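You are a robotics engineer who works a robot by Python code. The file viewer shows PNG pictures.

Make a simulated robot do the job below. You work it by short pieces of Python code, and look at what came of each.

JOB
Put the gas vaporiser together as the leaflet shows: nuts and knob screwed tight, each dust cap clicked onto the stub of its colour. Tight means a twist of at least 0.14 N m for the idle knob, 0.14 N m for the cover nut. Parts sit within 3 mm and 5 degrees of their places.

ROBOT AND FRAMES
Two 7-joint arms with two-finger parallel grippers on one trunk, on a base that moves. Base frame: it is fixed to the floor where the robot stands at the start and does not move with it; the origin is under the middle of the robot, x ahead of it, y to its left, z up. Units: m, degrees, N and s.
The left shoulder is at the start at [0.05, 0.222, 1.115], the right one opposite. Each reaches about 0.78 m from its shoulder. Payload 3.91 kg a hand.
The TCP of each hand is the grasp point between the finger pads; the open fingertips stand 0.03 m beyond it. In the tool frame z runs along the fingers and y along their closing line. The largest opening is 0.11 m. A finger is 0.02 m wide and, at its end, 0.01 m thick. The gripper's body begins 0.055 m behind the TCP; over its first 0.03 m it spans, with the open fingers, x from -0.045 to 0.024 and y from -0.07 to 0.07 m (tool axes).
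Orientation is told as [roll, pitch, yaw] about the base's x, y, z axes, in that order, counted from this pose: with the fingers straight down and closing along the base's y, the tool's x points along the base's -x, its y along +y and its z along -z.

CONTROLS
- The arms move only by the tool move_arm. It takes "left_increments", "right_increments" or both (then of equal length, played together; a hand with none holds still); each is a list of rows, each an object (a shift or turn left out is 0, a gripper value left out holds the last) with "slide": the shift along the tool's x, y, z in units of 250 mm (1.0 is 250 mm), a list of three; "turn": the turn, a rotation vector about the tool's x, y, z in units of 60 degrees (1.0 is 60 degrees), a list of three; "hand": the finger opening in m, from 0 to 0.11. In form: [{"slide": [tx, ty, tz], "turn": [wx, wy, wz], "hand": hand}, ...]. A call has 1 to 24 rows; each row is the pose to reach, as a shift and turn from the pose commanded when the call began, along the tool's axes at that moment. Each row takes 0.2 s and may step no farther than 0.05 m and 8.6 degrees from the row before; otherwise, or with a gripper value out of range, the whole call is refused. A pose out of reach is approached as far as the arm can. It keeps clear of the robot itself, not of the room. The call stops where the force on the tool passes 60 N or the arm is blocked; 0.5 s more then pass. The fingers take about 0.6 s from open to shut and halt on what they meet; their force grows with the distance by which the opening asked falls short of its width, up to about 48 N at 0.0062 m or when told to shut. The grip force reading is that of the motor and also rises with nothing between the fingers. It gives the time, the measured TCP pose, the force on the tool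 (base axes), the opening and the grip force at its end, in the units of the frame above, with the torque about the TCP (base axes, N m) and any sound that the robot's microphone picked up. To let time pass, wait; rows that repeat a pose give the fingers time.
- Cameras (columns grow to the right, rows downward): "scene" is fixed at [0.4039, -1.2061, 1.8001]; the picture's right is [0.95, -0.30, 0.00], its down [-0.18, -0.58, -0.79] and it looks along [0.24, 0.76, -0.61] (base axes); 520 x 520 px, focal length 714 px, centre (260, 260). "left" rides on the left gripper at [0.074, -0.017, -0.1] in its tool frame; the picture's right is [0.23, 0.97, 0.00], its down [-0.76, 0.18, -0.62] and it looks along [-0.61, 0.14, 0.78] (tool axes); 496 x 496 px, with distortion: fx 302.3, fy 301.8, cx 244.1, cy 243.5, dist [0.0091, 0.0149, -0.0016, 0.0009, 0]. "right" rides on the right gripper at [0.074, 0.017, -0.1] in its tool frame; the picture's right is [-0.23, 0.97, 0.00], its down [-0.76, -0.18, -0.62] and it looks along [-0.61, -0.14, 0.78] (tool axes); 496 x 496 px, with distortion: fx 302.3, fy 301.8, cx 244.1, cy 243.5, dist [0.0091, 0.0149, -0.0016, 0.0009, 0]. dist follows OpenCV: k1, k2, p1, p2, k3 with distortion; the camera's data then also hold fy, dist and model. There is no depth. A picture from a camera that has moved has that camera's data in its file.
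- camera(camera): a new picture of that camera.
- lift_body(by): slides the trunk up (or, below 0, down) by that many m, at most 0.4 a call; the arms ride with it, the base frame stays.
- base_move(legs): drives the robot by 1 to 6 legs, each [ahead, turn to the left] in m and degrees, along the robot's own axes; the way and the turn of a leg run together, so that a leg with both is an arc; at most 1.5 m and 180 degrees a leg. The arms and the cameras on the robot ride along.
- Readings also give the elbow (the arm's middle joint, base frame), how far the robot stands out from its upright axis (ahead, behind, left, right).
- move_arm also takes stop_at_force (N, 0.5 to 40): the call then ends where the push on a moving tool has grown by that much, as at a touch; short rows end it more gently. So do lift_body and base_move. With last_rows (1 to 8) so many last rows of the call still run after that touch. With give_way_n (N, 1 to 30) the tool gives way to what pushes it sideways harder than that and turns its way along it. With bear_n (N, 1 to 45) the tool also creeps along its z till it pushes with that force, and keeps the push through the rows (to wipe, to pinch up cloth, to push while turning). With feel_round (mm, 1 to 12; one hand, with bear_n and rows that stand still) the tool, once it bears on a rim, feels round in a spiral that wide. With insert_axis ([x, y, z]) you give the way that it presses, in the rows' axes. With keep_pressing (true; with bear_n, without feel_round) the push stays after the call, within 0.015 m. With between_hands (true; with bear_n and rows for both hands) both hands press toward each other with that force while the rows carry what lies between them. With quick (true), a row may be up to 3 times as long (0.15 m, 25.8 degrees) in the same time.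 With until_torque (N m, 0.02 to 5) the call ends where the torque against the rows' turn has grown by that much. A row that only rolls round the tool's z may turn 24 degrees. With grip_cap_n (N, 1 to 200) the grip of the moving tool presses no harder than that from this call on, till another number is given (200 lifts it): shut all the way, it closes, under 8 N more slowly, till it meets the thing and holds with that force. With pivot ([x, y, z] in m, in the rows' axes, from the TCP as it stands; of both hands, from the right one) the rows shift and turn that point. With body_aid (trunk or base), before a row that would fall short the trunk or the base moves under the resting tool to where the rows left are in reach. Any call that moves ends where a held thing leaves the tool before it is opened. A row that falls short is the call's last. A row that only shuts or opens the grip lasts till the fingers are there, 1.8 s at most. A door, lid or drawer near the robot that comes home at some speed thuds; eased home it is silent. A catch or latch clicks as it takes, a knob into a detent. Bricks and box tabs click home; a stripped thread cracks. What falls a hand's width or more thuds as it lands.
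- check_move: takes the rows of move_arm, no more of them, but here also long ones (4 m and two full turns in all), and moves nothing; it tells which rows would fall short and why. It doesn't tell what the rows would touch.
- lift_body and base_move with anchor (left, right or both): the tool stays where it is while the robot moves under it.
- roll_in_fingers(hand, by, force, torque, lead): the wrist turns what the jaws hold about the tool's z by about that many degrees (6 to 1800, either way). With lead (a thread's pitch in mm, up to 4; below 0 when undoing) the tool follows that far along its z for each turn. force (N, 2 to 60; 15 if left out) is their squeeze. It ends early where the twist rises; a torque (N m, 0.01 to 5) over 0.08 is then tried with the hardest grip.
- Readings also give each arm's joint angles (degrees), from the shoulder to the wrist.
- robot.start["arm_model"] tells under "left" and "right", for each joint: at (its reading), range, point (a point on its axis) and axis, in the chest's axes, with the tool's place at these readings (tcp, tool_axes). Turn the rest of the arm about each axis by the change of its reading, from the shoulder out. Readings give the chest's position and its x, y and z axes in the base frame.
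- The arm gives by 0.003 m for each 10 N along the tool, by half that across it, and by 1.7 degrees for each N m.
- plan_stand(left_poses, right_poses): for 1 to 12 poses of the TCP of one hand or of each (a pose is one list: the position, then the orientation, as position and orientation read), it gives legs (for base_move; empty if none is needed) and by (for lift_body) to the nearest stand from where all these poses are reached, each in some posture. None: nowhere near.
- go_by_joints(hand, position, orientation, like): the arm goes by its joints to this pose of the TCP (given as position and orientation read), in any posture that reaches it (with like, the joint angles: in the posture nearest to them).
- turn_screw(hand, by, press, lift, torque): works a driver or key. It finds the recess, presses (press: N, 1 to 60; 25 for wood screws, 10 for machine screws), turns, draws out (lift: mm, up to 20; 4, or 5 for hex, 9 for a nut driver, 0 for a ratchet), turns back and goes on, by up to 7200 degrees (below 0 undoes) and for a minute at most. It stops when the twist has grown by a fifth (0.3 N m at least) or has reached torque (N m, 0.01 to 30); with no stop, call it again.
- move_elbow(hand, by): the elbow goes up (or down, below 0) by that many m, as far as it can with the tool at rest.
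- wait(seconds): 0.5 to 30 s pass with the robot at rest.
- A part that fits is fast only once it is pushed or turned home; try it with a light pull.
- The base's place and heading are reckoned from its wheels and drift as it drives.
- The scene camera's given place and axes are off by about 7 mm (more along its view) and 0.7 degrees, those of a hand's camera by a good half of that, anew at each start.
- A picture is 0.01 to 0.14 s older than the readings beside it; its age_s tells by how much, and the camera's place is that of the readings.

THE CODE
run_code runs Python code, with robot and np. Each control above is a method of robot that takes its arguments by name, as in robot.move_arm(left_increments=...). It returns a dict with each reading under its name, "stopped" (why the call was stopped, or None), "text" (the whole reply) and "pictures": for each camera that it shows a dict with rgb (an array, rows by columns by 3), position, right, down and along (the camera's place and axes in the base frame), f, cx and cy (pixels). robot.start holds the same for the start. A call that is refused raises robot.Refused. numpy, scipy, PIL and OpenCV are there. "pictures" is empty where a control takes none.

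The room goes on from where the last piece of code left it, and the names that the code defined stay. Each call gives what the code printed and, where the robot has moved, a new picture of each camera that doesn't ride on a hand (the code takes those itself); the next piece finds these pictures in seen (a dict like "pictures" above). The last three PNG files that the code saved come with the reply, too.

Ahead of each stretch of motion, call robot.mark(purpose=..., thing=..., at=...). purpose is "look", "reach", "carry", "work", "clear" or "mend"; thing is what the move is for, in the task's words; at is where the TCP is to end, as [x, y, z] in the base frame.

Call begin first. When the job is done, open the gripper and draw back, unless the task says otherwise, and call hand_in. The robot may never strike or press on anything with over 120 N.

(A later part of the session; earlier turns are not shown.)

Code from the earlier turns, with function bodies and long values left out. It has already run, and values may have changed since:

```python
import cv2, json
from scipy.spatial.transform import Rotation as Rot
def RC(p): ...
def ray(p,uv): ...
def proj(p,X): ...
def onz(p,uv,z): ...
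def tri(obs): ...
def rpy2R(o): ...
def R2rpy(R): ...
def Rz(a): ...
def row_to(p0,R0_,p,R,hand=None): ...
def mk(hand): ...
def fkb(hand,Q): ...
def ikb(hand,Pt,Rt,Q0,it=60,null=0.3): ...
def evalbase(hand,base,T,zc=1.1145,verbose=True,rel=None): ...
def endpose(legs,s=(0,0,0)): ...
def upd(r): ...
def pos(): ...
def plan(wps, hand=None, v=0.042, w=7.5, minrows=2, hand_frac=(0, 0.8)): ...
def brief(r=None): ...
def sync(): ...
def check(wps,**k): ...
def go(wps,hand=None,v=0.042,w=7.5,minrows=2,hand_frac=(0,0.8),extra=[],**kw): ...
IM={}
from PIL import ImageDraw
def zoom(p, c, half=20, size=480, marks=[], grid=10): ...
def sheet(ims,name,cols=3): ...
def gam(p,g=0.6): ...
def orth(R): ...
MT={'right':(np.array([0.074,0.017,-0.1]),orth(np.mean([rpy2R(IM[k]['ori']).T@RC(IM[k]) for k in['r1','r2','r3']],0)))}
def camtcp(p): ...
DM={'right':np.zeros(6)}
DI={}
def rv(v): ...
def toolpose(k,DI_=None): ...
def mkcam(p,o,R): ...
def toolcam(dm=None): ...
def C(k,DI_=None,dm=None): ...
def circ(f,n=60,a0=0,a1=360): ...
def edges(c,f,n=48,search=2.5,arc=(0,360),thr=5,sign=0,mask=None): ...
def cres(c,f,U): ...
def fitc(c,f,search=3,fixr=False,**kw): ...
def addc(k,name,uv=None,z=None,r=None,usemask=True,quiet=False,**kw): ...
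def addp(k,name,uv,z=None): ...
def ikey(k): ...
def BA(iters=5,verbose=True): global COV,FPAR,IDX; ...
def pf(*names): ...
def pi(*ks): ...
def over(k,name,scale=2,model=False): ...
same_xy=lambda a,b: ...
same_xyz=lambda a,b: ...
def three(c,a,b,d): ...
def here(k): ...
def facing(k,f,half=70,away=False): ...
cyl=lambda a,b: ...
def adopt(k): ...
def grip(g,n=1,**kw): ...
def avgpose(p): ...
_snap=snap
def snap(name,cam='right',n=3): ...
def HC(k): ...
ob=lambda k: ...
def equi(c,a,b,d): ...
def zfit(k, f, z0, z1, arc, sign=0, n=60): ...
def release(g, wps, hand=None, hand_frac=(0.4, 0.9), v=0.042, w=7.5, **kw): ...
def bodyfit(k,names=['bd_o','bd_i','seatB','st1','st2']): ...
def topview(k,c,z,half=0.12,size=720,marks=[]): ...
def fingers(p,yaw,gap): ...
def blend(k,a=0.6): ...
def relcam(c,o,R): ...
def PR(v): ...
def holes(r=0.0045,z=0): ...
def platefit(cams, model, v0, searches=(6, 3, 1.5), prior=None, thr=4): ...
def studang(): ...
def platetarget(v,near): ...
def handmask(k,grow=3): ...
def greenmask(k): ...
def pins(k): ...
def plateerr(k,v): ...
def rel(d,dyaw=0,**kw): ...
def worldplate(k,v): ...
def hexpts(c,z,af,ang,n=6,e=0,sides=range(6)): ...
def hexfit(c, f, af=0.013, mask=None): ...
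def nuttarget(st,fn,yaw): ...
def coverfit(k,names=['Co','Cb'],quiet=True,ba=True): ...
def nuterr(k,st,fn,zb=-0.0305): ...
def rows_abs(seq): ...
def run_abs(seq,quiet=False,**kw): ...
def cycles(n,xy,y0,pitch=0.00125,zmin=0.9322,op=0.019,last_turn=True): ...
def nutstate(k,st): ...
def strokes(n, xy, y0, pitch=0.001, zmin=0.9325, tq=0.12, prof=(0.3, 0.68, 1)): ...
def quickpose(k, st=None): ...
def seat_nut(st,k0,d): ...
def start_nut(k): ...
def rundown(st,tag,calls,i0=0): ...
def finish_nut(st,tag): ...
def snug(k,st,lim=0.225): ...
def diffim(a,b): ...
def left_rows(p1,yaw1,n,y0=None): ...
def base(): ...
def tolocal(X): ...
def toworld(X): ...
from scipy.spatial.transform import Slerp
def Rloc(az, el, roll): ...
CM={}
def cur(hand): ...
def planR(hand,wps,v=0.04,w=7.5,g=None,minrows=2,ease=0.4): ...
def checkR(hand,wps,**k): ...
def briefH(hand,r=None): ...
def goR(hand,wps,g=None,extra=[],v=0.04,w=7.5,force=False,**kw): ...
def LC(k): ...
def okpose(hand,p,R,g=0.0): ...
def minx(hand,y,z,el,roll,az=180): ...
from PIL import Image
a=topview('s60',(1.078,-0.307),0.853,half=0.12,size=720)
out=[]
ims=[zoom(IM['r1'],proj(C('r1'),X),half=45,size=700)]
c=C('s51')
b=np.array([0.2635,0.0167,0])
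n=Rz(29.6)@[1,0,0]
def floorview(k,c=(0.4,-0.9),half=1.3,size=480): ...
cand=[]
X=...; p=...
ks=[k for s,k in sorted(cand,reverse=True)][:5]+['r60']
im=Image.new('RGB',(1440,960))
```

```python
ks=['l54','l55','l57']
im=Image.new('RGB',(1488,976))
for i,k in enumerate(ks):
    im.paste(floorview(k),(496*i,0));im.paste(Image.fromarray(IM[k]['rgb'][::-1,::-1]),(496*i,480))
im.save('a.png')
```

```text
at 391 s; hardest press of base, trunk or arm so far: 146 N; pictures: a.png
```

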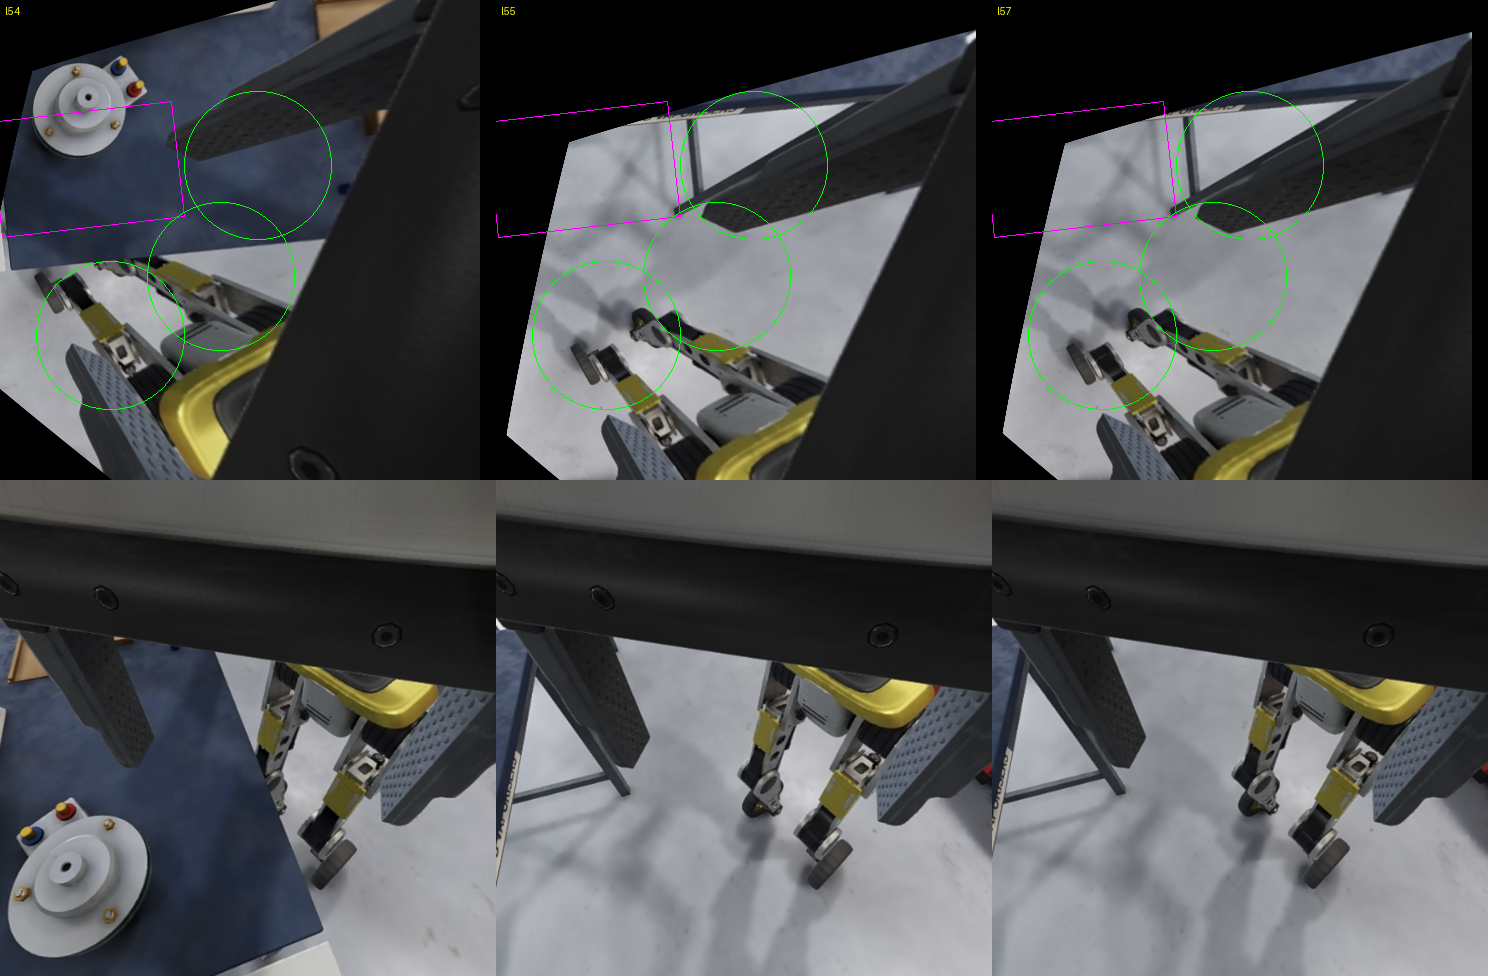

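```python
KN=np.array([0.0045,-0.054,0.763]);LS=0.170
def spose(G,d,n,al,sx,depth=0.026,xo=0.0):
    # G: ring centre; d: toward jaw; n: top-face normal; al: angle tool z to d; sx=+1 if spanner sticks toward tool +x
    a=np.radians(al);z=np.cos(a)*d-np.sin(a)*n;x=sx*(np.sin(a)*d+np.cos(a)*n);y=np.cross(z,x)
    R_=np.c_[x,y,z];return G-z*depth-x*xo,R_
def pokepose(e,side,al,sx,trav,azd=0):
    d=Rz(azd)@np.array([-np.sin(np.radians(e)),0,-np.cos(np.radians(e))]);n=Rz(azd)@np.array([0,side,0.])
    p,R_=spose(KN-d*(LS-trav),d,n,al,sx);return toworld(p),Rz(base()[2])@R_
for hand,side in [('left',1),('right',-1)]:
    for al in [90,70,55]:
        for sx in [1,-1]:
            out=[]
            for e in [62,75]:
                best=None
                for tr in [-0.02,0.0,0.015,0.03,0.045,0.06]:
                    ok,t=okpose(hand,*pokepose(e,side,al,sx,tr),0.024)
                    if ok: best=tr
                    else: break
                out.append(best)
            print(hand,al,sx,out)
```

```text
left 90 1 [None, None]
left 90 -1 [0.0, 0.0]
left 70 1 [0.0, 0.015]
left 70 -1 [0.03, 0.03]
left 55 1 [0.03, 0.045]
left 55 -1 [0.03, 0.045]
right 90 1 [0.0, 0.0]
right 90 -1 [0.0, 0.0]
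right 70 1 [0.015, 0.015]
right 70 -1 [0.015, 0.015]
right 55 1 [0.015, 0.015]
right 55 -1 [0.015, 0.015]
at 391 s; hardest press of base, trunk or arm so far: 146 N; pictures: scene
```

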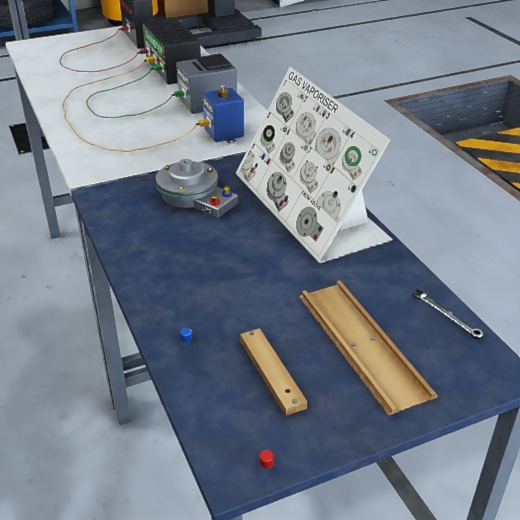

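```python
def planN(hand,wps,n=None,v=0.04,w=7.5):
    return planR(hand,wps,v=v,w=w,minrows=n or 2)
def goB(L,Rr,gl=None,gr=None,do=True,v=0.04,w=7.5,**kw):
    n=max(len(planN('left',L,v=v,w=w)),len(planN('right',Rr,v=v,w=w)));P={'left':planN('left',L,n,v,w),'right':planN('right',Rr,n,v,w)};G={'left':gl,'right':gr}
    idx=[int(i) for i in np.linspace(0,n-1,min(n,24))]
    t=robot.check_move(**{h+'_increments':[row_to(*cur(h),*P[h][i]) for i in idx] for h in P})['text']
    print(n,t)
    if not do or t.count('every row')<1 or 'short' in t: return None
    nc=-(-n//24);per=-(-n//nc)
    for c in range(nc):
        r=upd(robot.move_arm(**{h+'_increments':[row_to(*cur(h),p,R,G[h]) for p,R in P[h][c*per:(c+1)*per]] for h in P},**kw))
        for h in P: CM[h]=P[h][c*per:(c+1)*per][-1]
        if r['stopped'] or 'out of reach' in r['text']: CM.clear();break
    briefH('left');briefH('right',r);return r
print(CM.keys())
W=toworld
Lw=[(W([0.25,0.03,0.88]),Rloc(175,40,0)),(W([0.38,0.25,1.0]),Rloc(140,25,0)),(W([0.40,0.47,1.0]),Rloc(104,28,0))]
Rw=[(W([0.12,-0.62,0.99]),Rloc(115,0,0)),(W([0.33,-0.42,1.0]),Rloc(140,0,0))]
goB(Lw,Rw,do=False)
print(checkR('left',Lw+[(W([0.382,0.542,0.88]),Rloc(104,30,0))]))
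```

```text
dict_keys(['left'])
18 left hand would fall short: row 13, 14, 15, 16, 17, 18 (row 13: joint 7 at its end (1 is at the shoulder); short by 0.027 m and 5.0 degrees; another posture of the arm reaches the last pose; with body_aid the robot looks for a place from which the rows are in reach)
22 left hand would fall short: row 13, 14, 15, 16, 17, 18, 19, 20, 21, 22 (row 13: joint 7 at its end (1 is at the shoulder); short by 0.018 m and 3.0 degrees; another posture of the arm reaches the last pose; with body_aid the robot looks for a place from which the rows are in reach)
at 391 s; hardest press of base, trunk or arm so far: 146 N; pictures: scene
```

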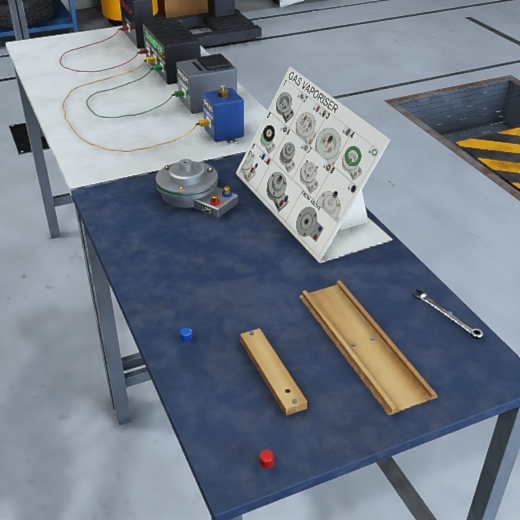

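```python
def RL(z,x):
    z=np.array(z,float);z/=np.linalg.norm(z);x=np.array(x,float);x-=z*(x@z);x/=np.linalg.norm(x);return Rz(base()[2])@np.c_[x,np.cross(z,x),z]
Lw=[(W([0.26,0.05,0.89]),Rloc(185,35,-15)),(W([0.36,0.32,1.0]),Rloc(240,8,0)),(W([0.28,0.58,1.02]),Rloc(284,0,0))]
print(checkR('left',Lw+[(W([0.274,0.631,0.88]),Rloc(284,0,0)),(W([0.28,0.58,1.0]),Rloc(284,0,0)),(W([0.38,0.10,0.97]),Rloc(270,0,0))]))
e=np.radians(62);dP=np.array([-np.sin(e),0,-np.cos(e)])
for sx in [1,-1]:
    Rh=RL([0,1,0],[sx,0,0])
    Rw=[(W([0.22,-0.5,0.97]),Slerp([0,1],Rot.from_matrix([cur('right')[1],Rh]))(0.5).as_matrix()),(W([0.38,-0.12,0.945]),Rh)]
    print(sx,checkR('right',Rw))
    print(sx,checkR('right',Rw+[(W([0.38,0.01,0.945]),Rh),(W([0.38,0.0,0.90]),Rh),(W(KN-dP*0.25),Rloc(180,62,0)),(W(KN-dP*0.15),Rloc(180,62,0))]))
```

```text
41 every row is in reach
1 23 every row is in reach
1 44 right hand would fall short: row 14, 15, 16, 17, 18, 19, 20, 21, 22, 23, 24 (row 14: the arm would meet the other arm; short by 0.018 m and 0.0 degrees; the last pose is in reach with the trunk moved by -0.15 m; with body_aid the robot looks for a place from which the rows are in reach)
-1 23 every row is in reach
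-1 48 right hand would fall short: row 15, 16, 17, 18, 19, 20, 21, 22, 23, 24 (row 15: the arm would meet the other arm; short by 0.003 m and 4.0 degrees; the last pose is in reach with the trunk moved by -0.15 m; with body_aid the robot looks for a place from which the rows are in reach)
at 391 s; hardest press of base, trunk or arm so far: 146 N; pictures: scene
```

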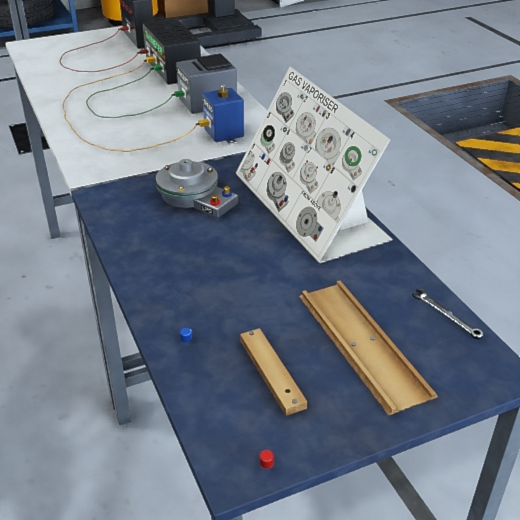

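```python
Rh=RL([0,1,0],[1,0,0])
Rw=[(W([0.22,-0.55,0.97]),Slerp([0,1],Rot.from_matrix([cur('right')[1],Rh]))(0.5).as_matrix()),(W([0.36,-0.12,0.96]),Rh)]
robot.mark(purpose='mend',thing='spanner, to free the jammed idle knob',at=[1.075,-0.30,0.88])
r=goB(Lw,Rw,gl=0.04,gr=0.04)
if r:
    print(r['text'])
    for ee in [55,62,70]:
        e=np.radians(ee);dP=np.array([-np.sin(e),0,-np.cos(e)])
        print(ee,checkR('right',[(W([0.36,0.0,0.96]),Rh),(W(KN-dP*0.27),Rloc(180,ee,0)),(W(KN-dP*0.155),Rloc(180,ee,0))]))
```

```text
24 every row is in reach
t 398.8 local [0.2809 0.5801 1.0192] pos [-0.1614, 0.4411, 1.0192] [0.2, -0.1, -47.1] F [0.3, -0.6, -1.0] gap 0.0398 0.1 q [95.0, 103.8, -95.6, 94.9, 88.8, -89.2, -85.2] chest [-0.1223, -0.2022, 1.2201]
t 398.8 local [ 0.3593 -0.1205  0.959 ] pos [0.2508, -0.1308, 0.959] [-89.7, -0.1, -150.6] F [-0.3, 0.3, 0.4] gap 0.0406 0.1 q [31.1, 58.1, -64.6, 98.0, -16.6, 53.7, -26.9] chest [-0.1223, -0.2022, 1.2201]
   None ["left joints allow a turn about the tool's z of: [80.0, -250.0]", "right joints allow a turn about the tool's z of: [240.0, -180.0]", 'hardest press of base, trunk or arm so far: 146 N', 'stops so far: 1']
clock: 398.8
left_position: [-0.1614, 0.4411, 1.0192]
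left_orientation: [0.2, -0.1, -47.1]
left_wrist_force: [0.3, -0.6, -1.0]
left_moment: [0.04, -0.05, -0.01]
left_finger_gap: 0.0398
left_finger_force: 0.1
left_joint angles: [95.0, 103.8, -95.6, 94.9, 88.8, -89.2, -85.2]
left_elbow: [-0.3762, 0.2457, 1.2108]
right_position: [0.2508, -0.1308, 0.959]
right_orientation: [-89.7, -0.1, -150.6]
right_wrist_force: [-0.3, 0.3, 0.4]
right_moment: [-0.01, 0.03, 0.01]
right_finger_gap: 0.0406
right_finger_force: 0.1
right_joint angles: [31.1, 58.1, -64.6, 98.0, -16.6, 53.7, -26.9]
right_elbow: [0.232, -0.5346, 1.0732]
left joints allow a turn about the tool's z of: [80.0, -250.0]
right joints allow a turn about the tool's z of: [240.0, -180.0]
trunk travel left (down, up): [-0.461, 0.022]
robot x, y, heading: [-0.1214, -0.2022, 29.4]
stands out: [0.461, 0.293, 0.674, 0.535]
chest position: [-0.1223, -0.2022, 1.2201]
chest axes: [[0.8717, 0.4901, 0.0001], [-0.4901, 0.8717, 0.0], [0.0, -0.0001, 1.0]]
hardest press of base, trunk or arm so far: 146 N
stops so far: 1
55 22 every row is in reach
62 22 every row is in reach
70 23 every row is in reach
at 399 s; hardest press of base, trunk or arm so far: 146 N; pictures: scene
```

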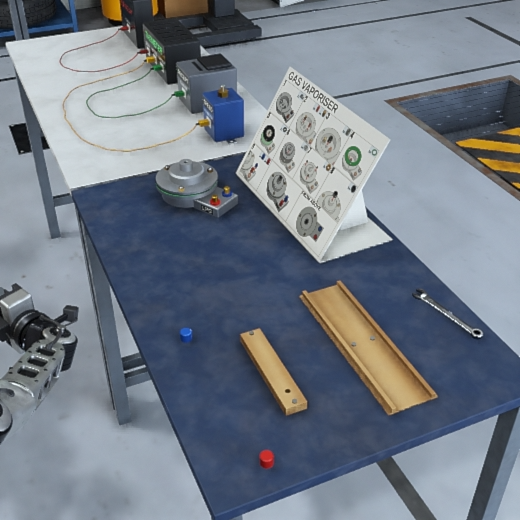

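```python
pl=_snap('l61','left',2);pr=_snap('r61','right',2)
im=Image.new('RGB',(1488,496));im.paste(Image.fromarray(pl['rgb']),(0,0));im.paste(Image.fromarray(pr['rgb']),(496,0));im.paste(floorview('l60',c=(-0.4,-0.9),half=1.6),(992,0));im.save('a.png')
print(onz(IM['l60'],np.array([455.,198.]),0),onz(IM['l60'],np.array([467.,156.]),0))
print(LC('l60')['position'])
```

```text
[-1.7735 -5.3071  0.    ] [-0.9337 -3.0283  0.    ]
[ 0.279  -0.0376  0.8003]
at 399 s; hardest press of base, trunk or arm so far: 146 N; pictures: a.png
```

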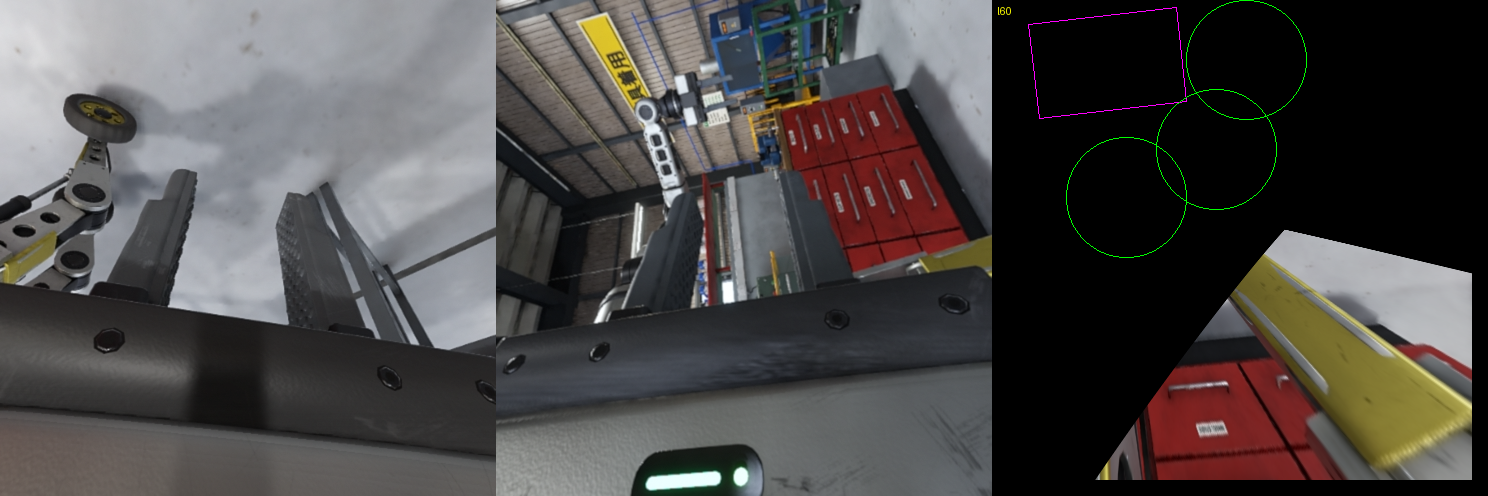

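```python
def drive(legs,**kw):
    b0=base().copy();loc={h:(tolocal(cur(h)[0]),Rz(-b0[2])@cur(h)[1]) for h in('left','right')}
    r=upd(robot.base_move(legs=legs,**kw))
    for h in loc: CM[h]=(toworld(loc[h][0]),Rz(base()[2])@loc[h][1])
    print('base',base());briefH('left');briefH('right',r);return r
robot.mark(purpose='mend',thing='spanner, to free the jammed idle knob',at=[1.087,-0.35,1.02])
r=drive([[0,-109.4],[0.3535,0],[0.835,87],[0.333,0]])
pl=_snap('l62','left',4);pl['same']='l62';pr=_snap('r62','right',2)
im=Image.new('RGB',(1488,992));im.paste(Image.fromarray(pl['rgb']).resize((992,992),Image.LANCZOS),(0,0));im.paste(Image.fromarray(pr['rgb']),(992,0));im.save('a.png')
```

```text
base [ 0.8942 -0.956   6.9   ]
t 411.8 local [0.2821 0.5782 1.0191] pos [1.1048, -0.3481, 1.0191] [0.2, -0.1, -69.5] F [0.7, 0.8, -0.1] gap 0.0398 0.1 q [94.6, 103.8, -95.4, 95.0, 88.9, -89.1, -84.9] chest [0.8925, -0.9563, 1.2182]
t 411.8 local [ 0.3584 -0.123   0.9584] pos [1.2648, -1.035, 0.9584] [-89.8, 0.0, -173.2] F [0.3, 0.5, 0.5] gap 0.0406 0.1 q [31.0, 58.1, -64.5, 97.9, -16.6, 53.8, -26.9] chest [0.8925, -0.9563, 1.2182]
   None ['hardest press of base, trunk or arm so far: 146 N', 'stops so far: 1', 'cut short: leg 3']
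at 412 s; hardest press of base, trunk or arm so far: 146 N; pictures: scene, a.png
```

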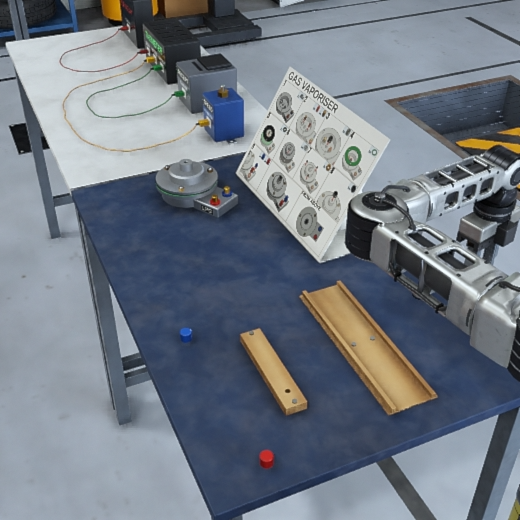

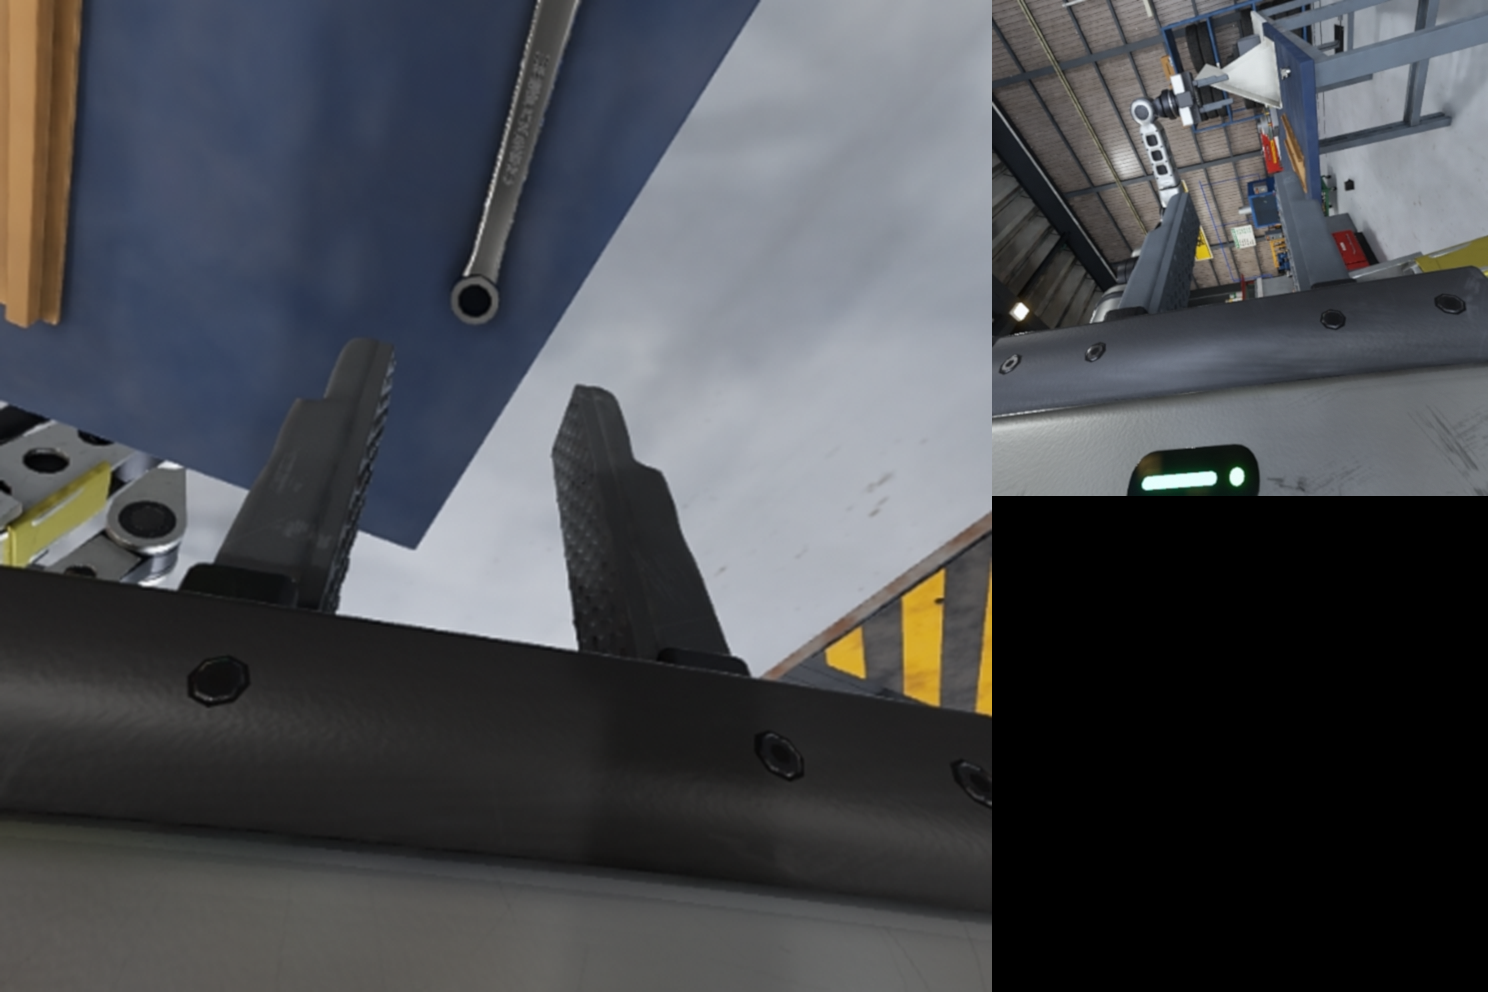

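```python
print(r['text'][-400:])
print(DI.get('l1'),DM,MT.keys())
p=IM['l62']
for nm,u,z in [('ring',(237.2,149.5),0.857),('shaft',(278.5,0),0.855),('neck',(243,128),0.855),('corner',(207,274),0.849),('pit1',(380,339),0),('pit2',(495,256),0)]:
    print(nm,onz(p,np.array(u,float),z))
def tipmarks(p,hand,g):
    tm,Rm=MT[hand];Rt=RC(p)@Rm.T;t=p['position']-Rt@tm
    return [proj(p,np.array([t+Rt@np.array([x,s*g/2,0.03]) for x in np.linspace(-0.01,0.01,5)])) for s in(1,-1)]
a=zoom(p,(237,200),half=80,size=720,marks=tipmarks(p,'left',0.04))
b=zoom(IM['r62'],(290,75),half=30,size=720)
im=Image.new('RGB',(1440,720));im.paste(a,(0,0));im.paste(b,(720,0));im.save('a.png')
```

```text
9, -16.6, 53.8, -26.9]
right_elbow: [1.0906, -1.4005, 1.0738]
trunk travel left (down, up): [-0.461, 0.022]
robot x, y, heading: [0.8942, -0.956, 6.9]
stands out: [0.462, 0.293, 0.674, 0.535]
chest position: [0.8925, -0.9563, 1.2182]
chest axes: [[0.9933, 0.1154, -0.0002], [-0.1154, 0.9933, 0.0], [0.0002, 0.0, 1.0]]
hardest press of base, trunk or arm so far: 146 N
stops so far: 1
cut short: leg 3
[ 0.0012  0.0004 -0.0016  0.0007  0.0029  0.0007] {'right': array([ 0.0002,  0.0008, -0.001 ,  0.001 ,  0.0026, -0.0006])} dict_keys(['right', 'left'])
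ring [ 1.1144 -0.3742  0.857 ]
shaft [ 1.0825 -0.2733  0.855 ]
neck [ 1.1088 -0.3564  0.855 ]
corner [ 1.1707 -0.5311  0.849 ]
pit1 [ 2.7054 -1.2006  0.    ]
pit2 [ 2.6177 -0.4244  0.    ]
at 412 s; hardest press of base, trunk or arm so far: 146 N; pictures: a.png
```

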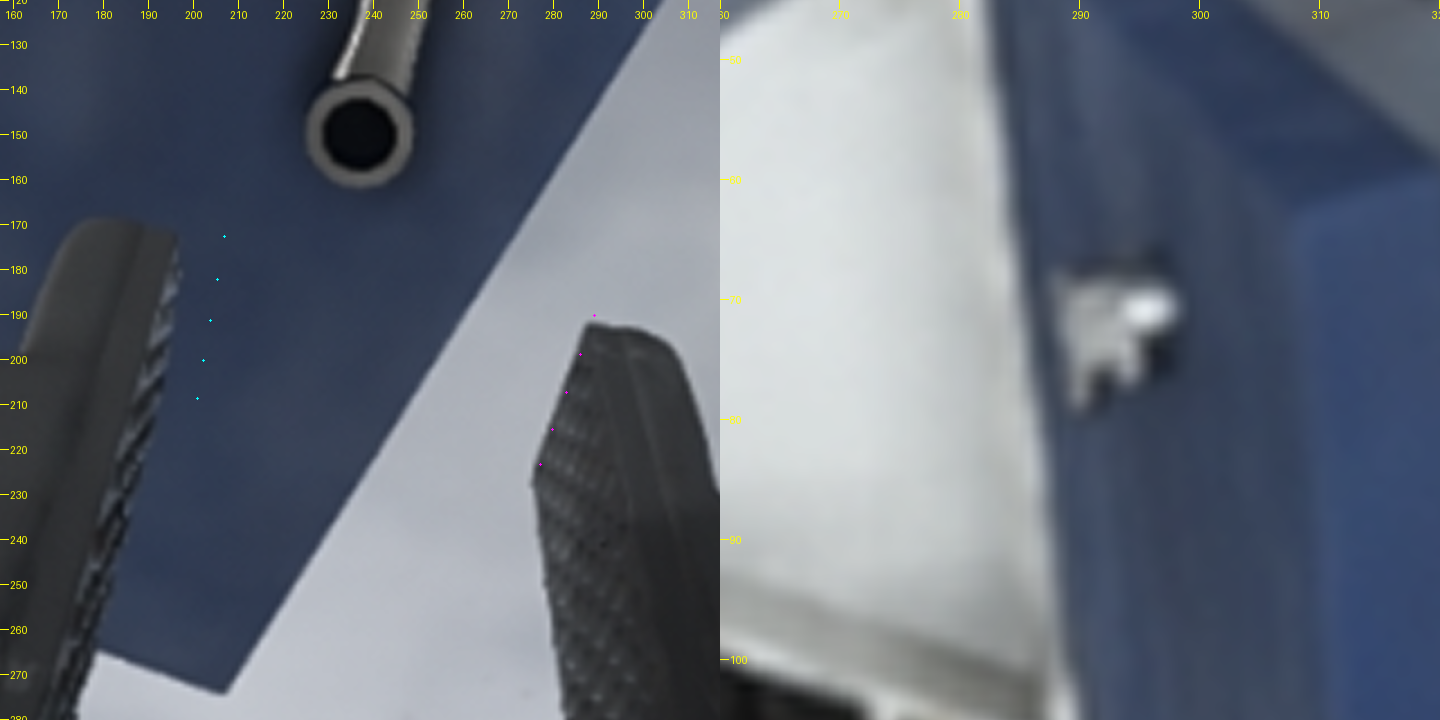

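```python
def TC(p,hand,dm=None):
    # camera expressed in its own tool frame
    dm=DM.get(hand,np.zeros(6)) if dm is None else dm
    tm,Rm=MT[hand];return mkcam(p,tm+dm[:3],rv(dm[3:])@Rm)
def tips(p,hand,g,dm=None):
    c=TC(p,hand,dm);return [proj(c,np.array([[x,s*g/2,0.03] for x in np.linspace(-0.01,0.01,5)]+[[0.01,s*g/2,z] for z in(0.02,0.01,0,-0.01)])) for s in(1,-1)]
a=zoom(IM['r62'],(245,215),half=80,size=720,marks=tips(IM['r62'],'right',0.0403))
b=zoom(IM['r60'],(250,200),half=150,size=720,marks=tips(IM['r60'],'right',0.11))
c=zoom(IM['l54'],(250,200),half=150,size=720,marks=tips(IM['l54'],'left',IM['l54']['gap']))
d=zoom(IM['l62'],(245,215),half=80,size=720,marks=tips(IM['l62'],'left',0.04))
im=Image.new('RGB',(1440,1440));im.paste(a,(0,0));im.paste(b,(720,0));im.paste(d,(0,720));im.paste(c,(720,720));im.save('a.png')
print(IM['l54']['gap'],IM['l1']['ori'],MT)
```

```text
0.1101 [ 0.   0.1 29.5] {'right': (array([ 0.074 ,  0.0172, -0.1   ]), array([[-0.2262, -0.7616, -0.6073],
       [ 0.9741, -0.1768, -0.141 ],
       [ 0.    , -0.6235,  0.7818]])), 'left': (array([ 0.074 , -0.0172, -0.1   ]), array([[ 0.2262, -0.7616, -0.6073],
       [ 0.9741,  0.1768,  0.141 ],
       [ 0.    , -0.6235,  0.7818]]))}
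at 412 s; hardest press of base, trunk or arm so far: 146 N; pictures: a.png
```

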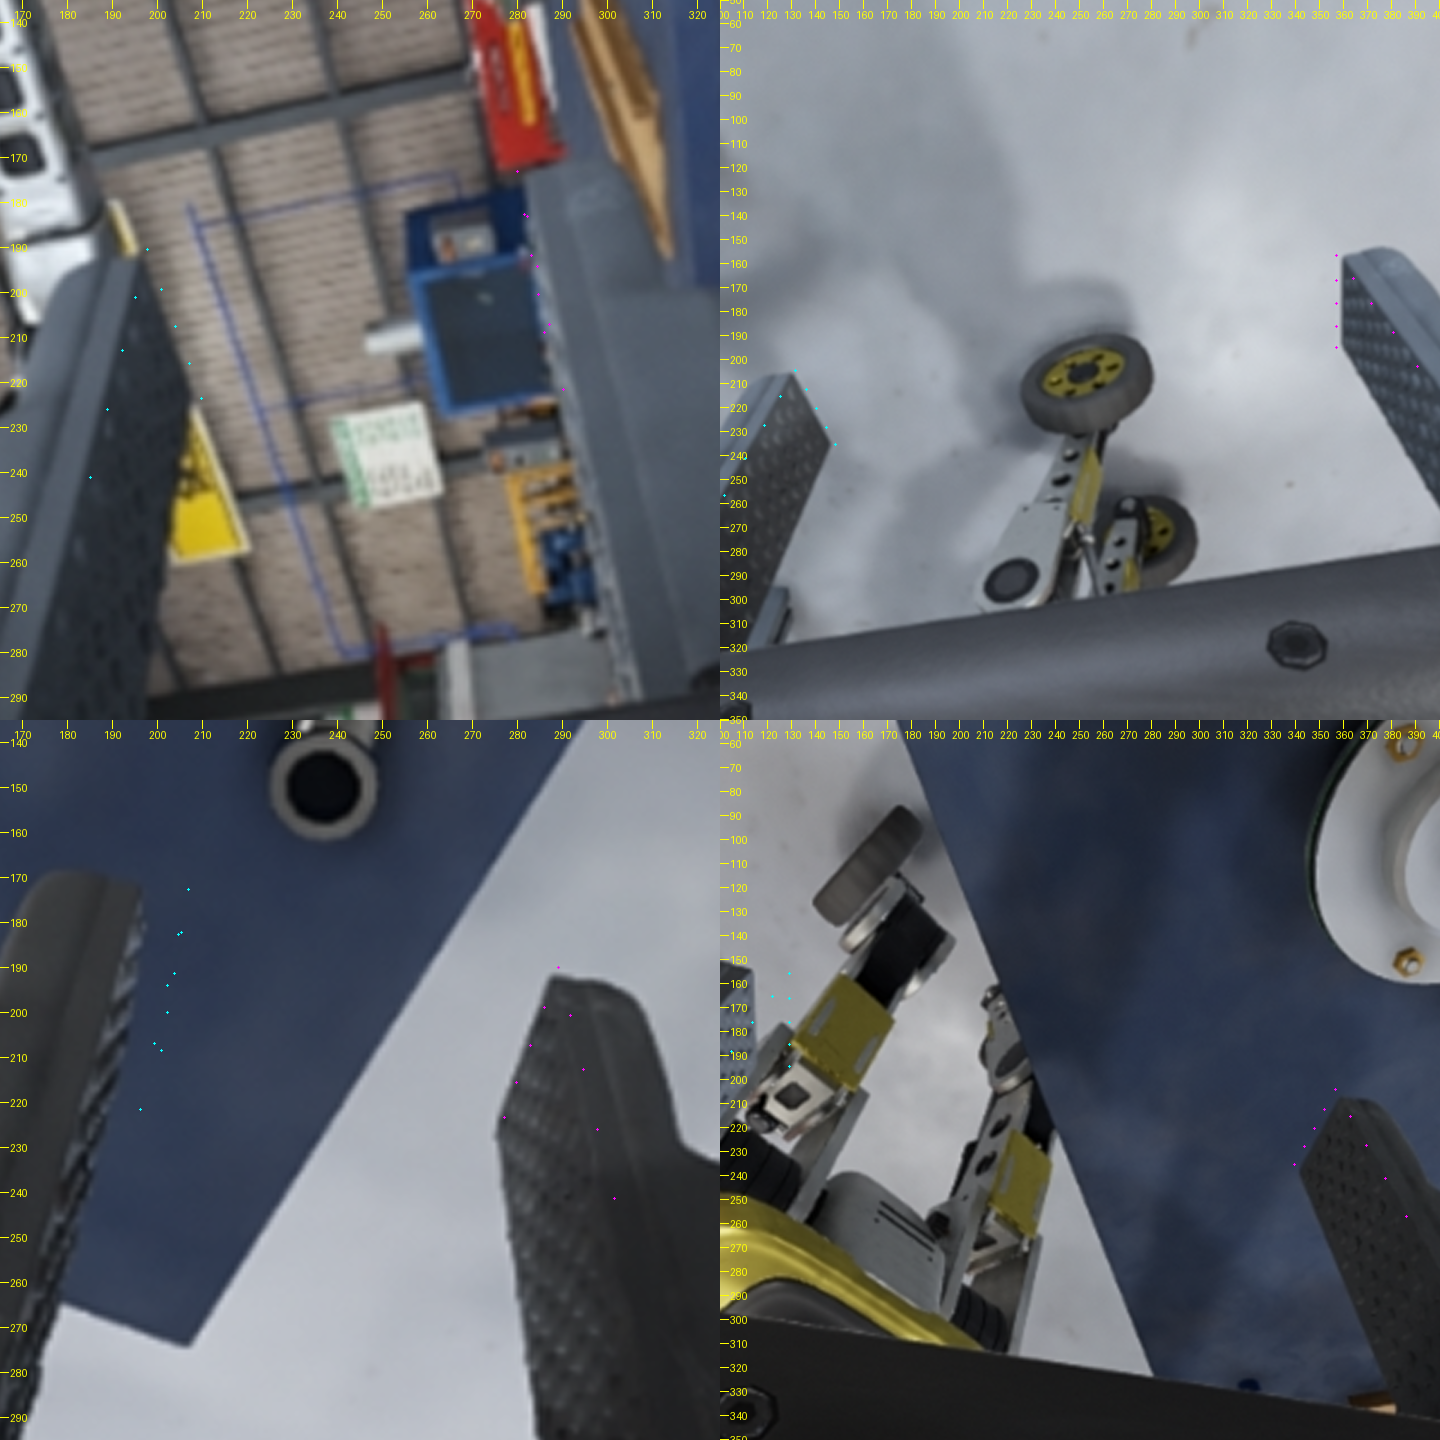

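```python
from scipy.optimize import least_squares
cr=TC(IM['r60'],'right')
def onx(c,u,x):
    d=ray(c,np.array(u,float));return c['position']+d*(x-c['position'][0])/d[0]
S=[onx(cr,u,0.024) for u in [(17.7,363.7),(102.4,351.2),(340.4,318.5),(458.3,303.1)]];print(np.round(S,4))
T=[onz(cr,np.array(u,float),0.03) for u in [(195.5,191.3),(207.8,224),(130,205.5),(146,235),(359.5,156.5),(359.5,195),(282,172)]];print(np.round(T,4))
m=np.array([1,-1,1])
obs=[(S[2]*m,(108.7,339.3),0.3),(S[1]*m,(389.3,377.3),0.3),(S[0]*m,(489,392.5),0.15),
 (T[0]*m,(287.6,191.8),1),(T[1]*m,(275.4,227.2),1),(T[2]*m,(359.5,208),1),(T[3]*m,(341.8,238.5),1),(T[4]*m,(113.5,153.5),1),(T[6]*m,(196.5,171.5),1)]
def res(dm):
    c=TC(IM['l62'],'left',dm);return np.r_[np.concatenate([(proj(c,X)-u)*w for X,u,w in obs]),dm[:3]/0.004,dm[3:]/0.007]
s=least_squares(res,np.zeros(6),x_scale=0.003);print(s.x,res(s.x).round(1))
```

```text
[[ 0.024  -0.0454 -0.0646]
 [ 0.024  -0.025  -0.0645]
 [ 0.024   0.0252 -0.0645]
 [ 0.024   0.0459 -0.0646]]
[[ 0.0099 -0.0214  0.03  ]
 [-0.01   -0.0213  0.03  ]
 [ 0.0096 -0.0561  0.03  ]
 [-0.0094 -0.0561  0.03  ]
 [ 0.0099  0.056   0.03  ]
 [-0.0102  0.0561  0.03  ]
 [ 0.0104  0.0211  0.03  ]]
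[-0.0032  0.0037  0.0067  0.0038  0.004  -0.0031] [-0.   0.4 -0.   0.1 -0.1 -0.   1.1  0.3  0.5 -0.6 -1.  -0.5 -0.4  0.1  0.1  0.6 -0.1 -0.4 -0.8  0.9  1.7  0.5  0.6 -0.4]
at 412 s; hardest press of base, trunk or arm so far: 146 N; pictures: none, as the robot has not moved
```

```python
DM['left']=s.x.copy()
def shot(name,hand,n=4):
    p=_snap(name,hand,n);p['base']=base().copy();return p
def TP(k):
    p=IM[k];tm,Rm=MT[p['cam']];Rt=RC(p)@Rm.T;t=p['position']-Rt@tm
    R2=rpy2R(p['ori']);return (t+p['tcp'])/2,Slerp([0,1],Rot.from_matrix([Rt,R2]))(0.5).as_matrix()
def WC(k):
    p=IM[k];t,Rt=TP(k);c=TC(p,p['cam']);return mkcam(p,t+Rt@c['position'],Rt@RC(c))
c=WC('l62')
Pn={nm:onz(c,np.array(u,float),z) for nm,u,z in [('ring',(236.8,150),0.857),('ringL',(225.2,150),0.857),('ringR',(248.6,150),0.857),('shaftL',(268.5,0),0.854),('shaftR',(289.5,0),0.854),('corner',(207,274),0.849)]}
print(Pn)
mid=(Pn['shaftL']+Pn['shaftR'])/2;dv=Pn['ring']-mid;azS=np.degrees(np.arctan2(dv[1],dv[0]));print(azS,np.linalg.norm(Pn['ringL']-Pn['ringR']),np.linalg.norm(Pn['shaftL']-Pn['shaftR']))
cs=C('s60');print([onz(cs,np.array(u,float),0.857) for u in [(476.3,331.8),(411.7,294),(415.5,289.7),(421,294)]])
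print(tri([(c,np.array([236.8,150])),(WC('r62'),np.array([294,71.]))]))
topview(c,(1.10,-0.32),0.855,half=0.08,size=800).save('a.png')
```

```text
{'ring': array([ 1.1167, -0.3729,  0.857 ]), 'ringL': array([ 1.1084, -0.3785,  0.857 ]), 'ringR': array([ 1.1252, -0.3673,  0.857 ]), 'shaftL': array([ 1.08  , -0.2779,  0.854 ]), 'shaftR': array([ 1.0915, -0.2702,  0.854 ]), 'corner': array([ 1.1718, -0.5245,  0.849 ])}
-72.61840633969005 0.020215133736812885 0.013838151920703083
[array([ 1.1032, -0.3836,  0.857 ]), array([ 1.0382, -0.245 ,  0.857 ]), array([ 1.052 , -0.2351,  0.857 ]), array([ 1.0562, -0.2508,  0.857 ])]
(array([ 1.1165, -0.3728,  0.8574]), [array([-0.1, -0. ]), array([-0. , -0.1])])
at 412 s; hardest press of base, trunk or arm so far: 146 N; pictures: a.png
```

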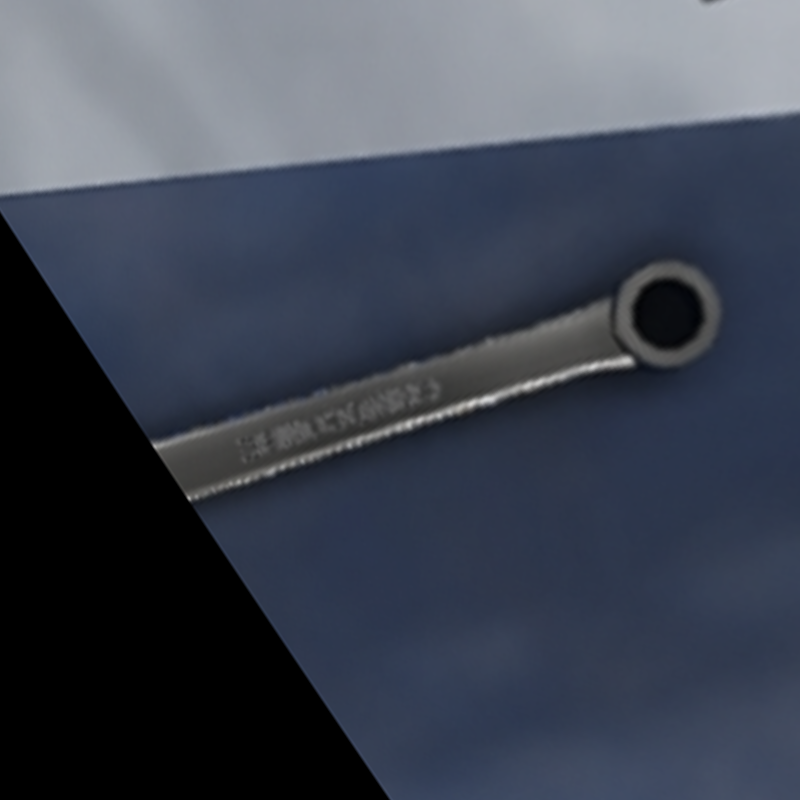

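```python
azS=-72.0;RING0=np.array([1.1166,-0.3728,0.857]);uS=np.array([np.cos(np.radians(azS)),np.sin(np.radians(azS)),0])
GS=RING0-0.085*uS;GS[2]=0.8805;RS=rpy2R([0,0,azS]);BASE_S=base().copy()
robot.mark(purpose='mend',thing='spanner, to free the jammed idle knob',at=list(map(float,GS)))
CM.pop('left',None)
r=goR('left',[(GS+[0,0,0.06],RS),(GS+[0,0,0.012],RS)],g=0.035)
shot('l63','left');shot('r63','right')
c=WC('l63');t,Rt=TP('l63');print(t,R2rpy(Rt))
a=topview(c,GS[:2],0.854,half=0.06,size=720,marks=[[GS-0.05*uS,GS+0.05*uS]])
im=Image.new('RGB',(1440,720));im.paste(a,(0,0));im.paste(Image.fromarray(IM['l63']['rgb']).resize((720,720),Image.LANCZOS),(720,0));im.save('a.png')
```

```text
t 413.4 local [0.273  0.6351 0.8926] pos [1.0893, -0.2927, 0.8926] [0.1, 0.1, -72.2] F [0.0, -0.6, -0.3] gap 0.0347 0.0 q [83.6, 94.9, -112.5, 74.7, 98.9, -62.3, -101.3] chest [0.8928, -0.9562, 1.2182]
   None ["left joints allow a turn about the tool's z of: [70.0, -270.0]", 'hardest press of base, trunk or arm so far: 146 N', 'stops so far: 1']
[ 1.0893 -0.2922  0.8929] [  0.1208   0.0882 -72.139 ]
at 413 s; hardest press of base, trunk or arm so far: 146 N; pictures: scene, a.png
```

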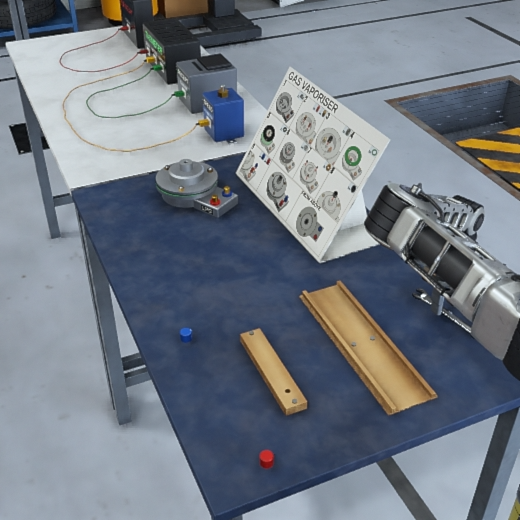

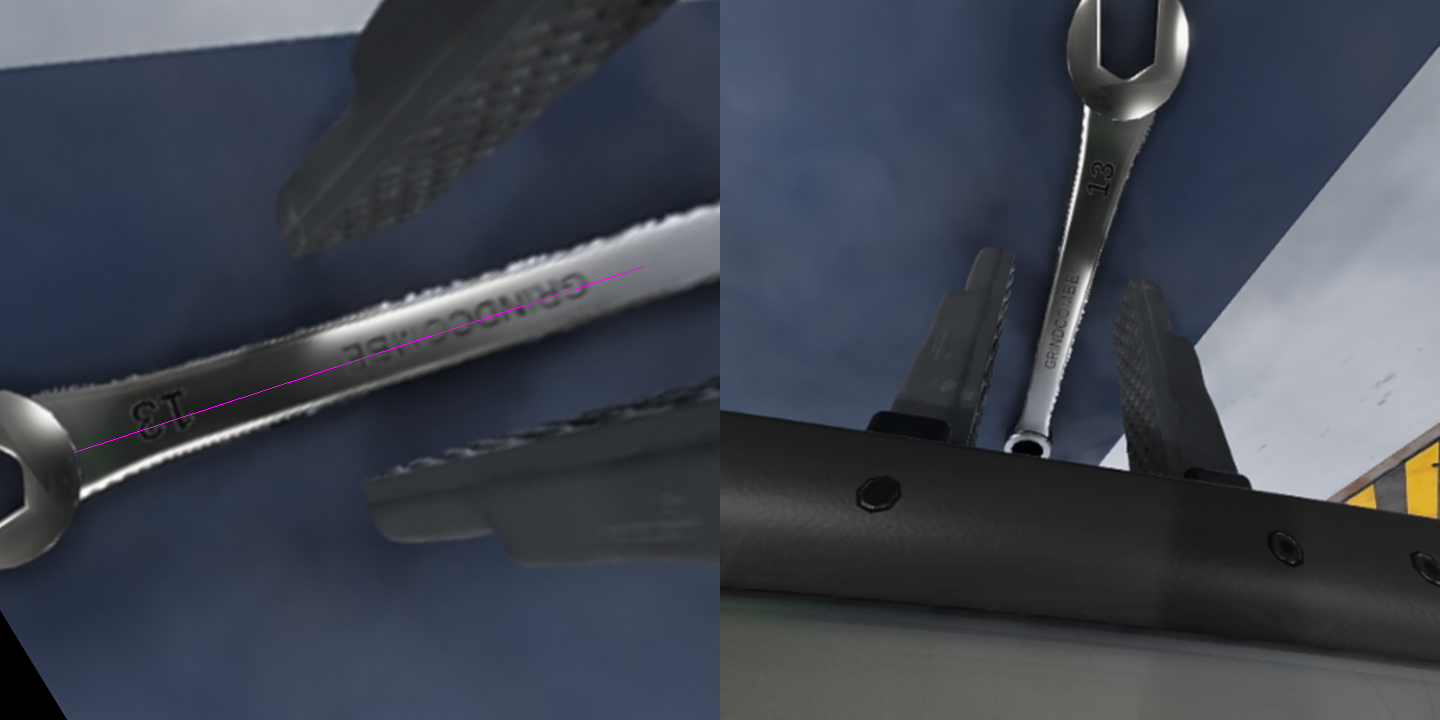

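```python
def gripH(hand,g,n=1,**kw):
    r=upd(robot.move_arm(**{hand+'_increments':[{'hand':float(g)}]*n},**kw));briefH(hand,r);return r
GS2=GS+[0.0005,0,-0.0010]
r=goR('left',[(GS2,RS)],g=0.022,stop_at_force=4)
if r['stopped']:
    print('touched');
else:
    r=gripH('left',0.0,grip_cap_n=35)
    shot('l64','left')
    r=goR('left',[(GS2+[0,0,0.015],RS)],stop_at_force=8)
shot('l65','left')
im=Image.new('RGB',(1440,720));[im.paste(Image.fromarray(IM[k]['rgb']).resize((720,720),Image.LANCZOS),(720*i,0)) for i,k in enumerate(['l64','l65']) if k in IM];im.save('a.png')
```

```text
t 414.8 local [0.2753 0.6345 0.881 ] pos [1.0917, -0.293, 0.881] [0.1, -0.1, -72.2] F [0.0, -0.2, 0.1] gap 0.0217 0.0 q [82.2, 93.4, -113.9, 73.5, 100.4, -59.9, -101.6] chest [0.8928, -0.9563, 1.2182]
   stopped in row 2 (left hand): the force on the tool changed by as much as was asked; the commanded pose now lies on the row's line, as far along as the tool got ["left joints allow a turn about the tool's z of: [70.0, -270.0]", 'hardest press of base, trunk or arm so far: 146 N', 'stops so far: 1', "stopped in row 2 (left hand): the force on the tool changed by as much as was asked; the commanded pose now lies on the row's line, as far along as the tool got"]
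touched
at 415 s; hardest press of base, trunk or arm so far: 146 N; pictures: scene, a.png
```

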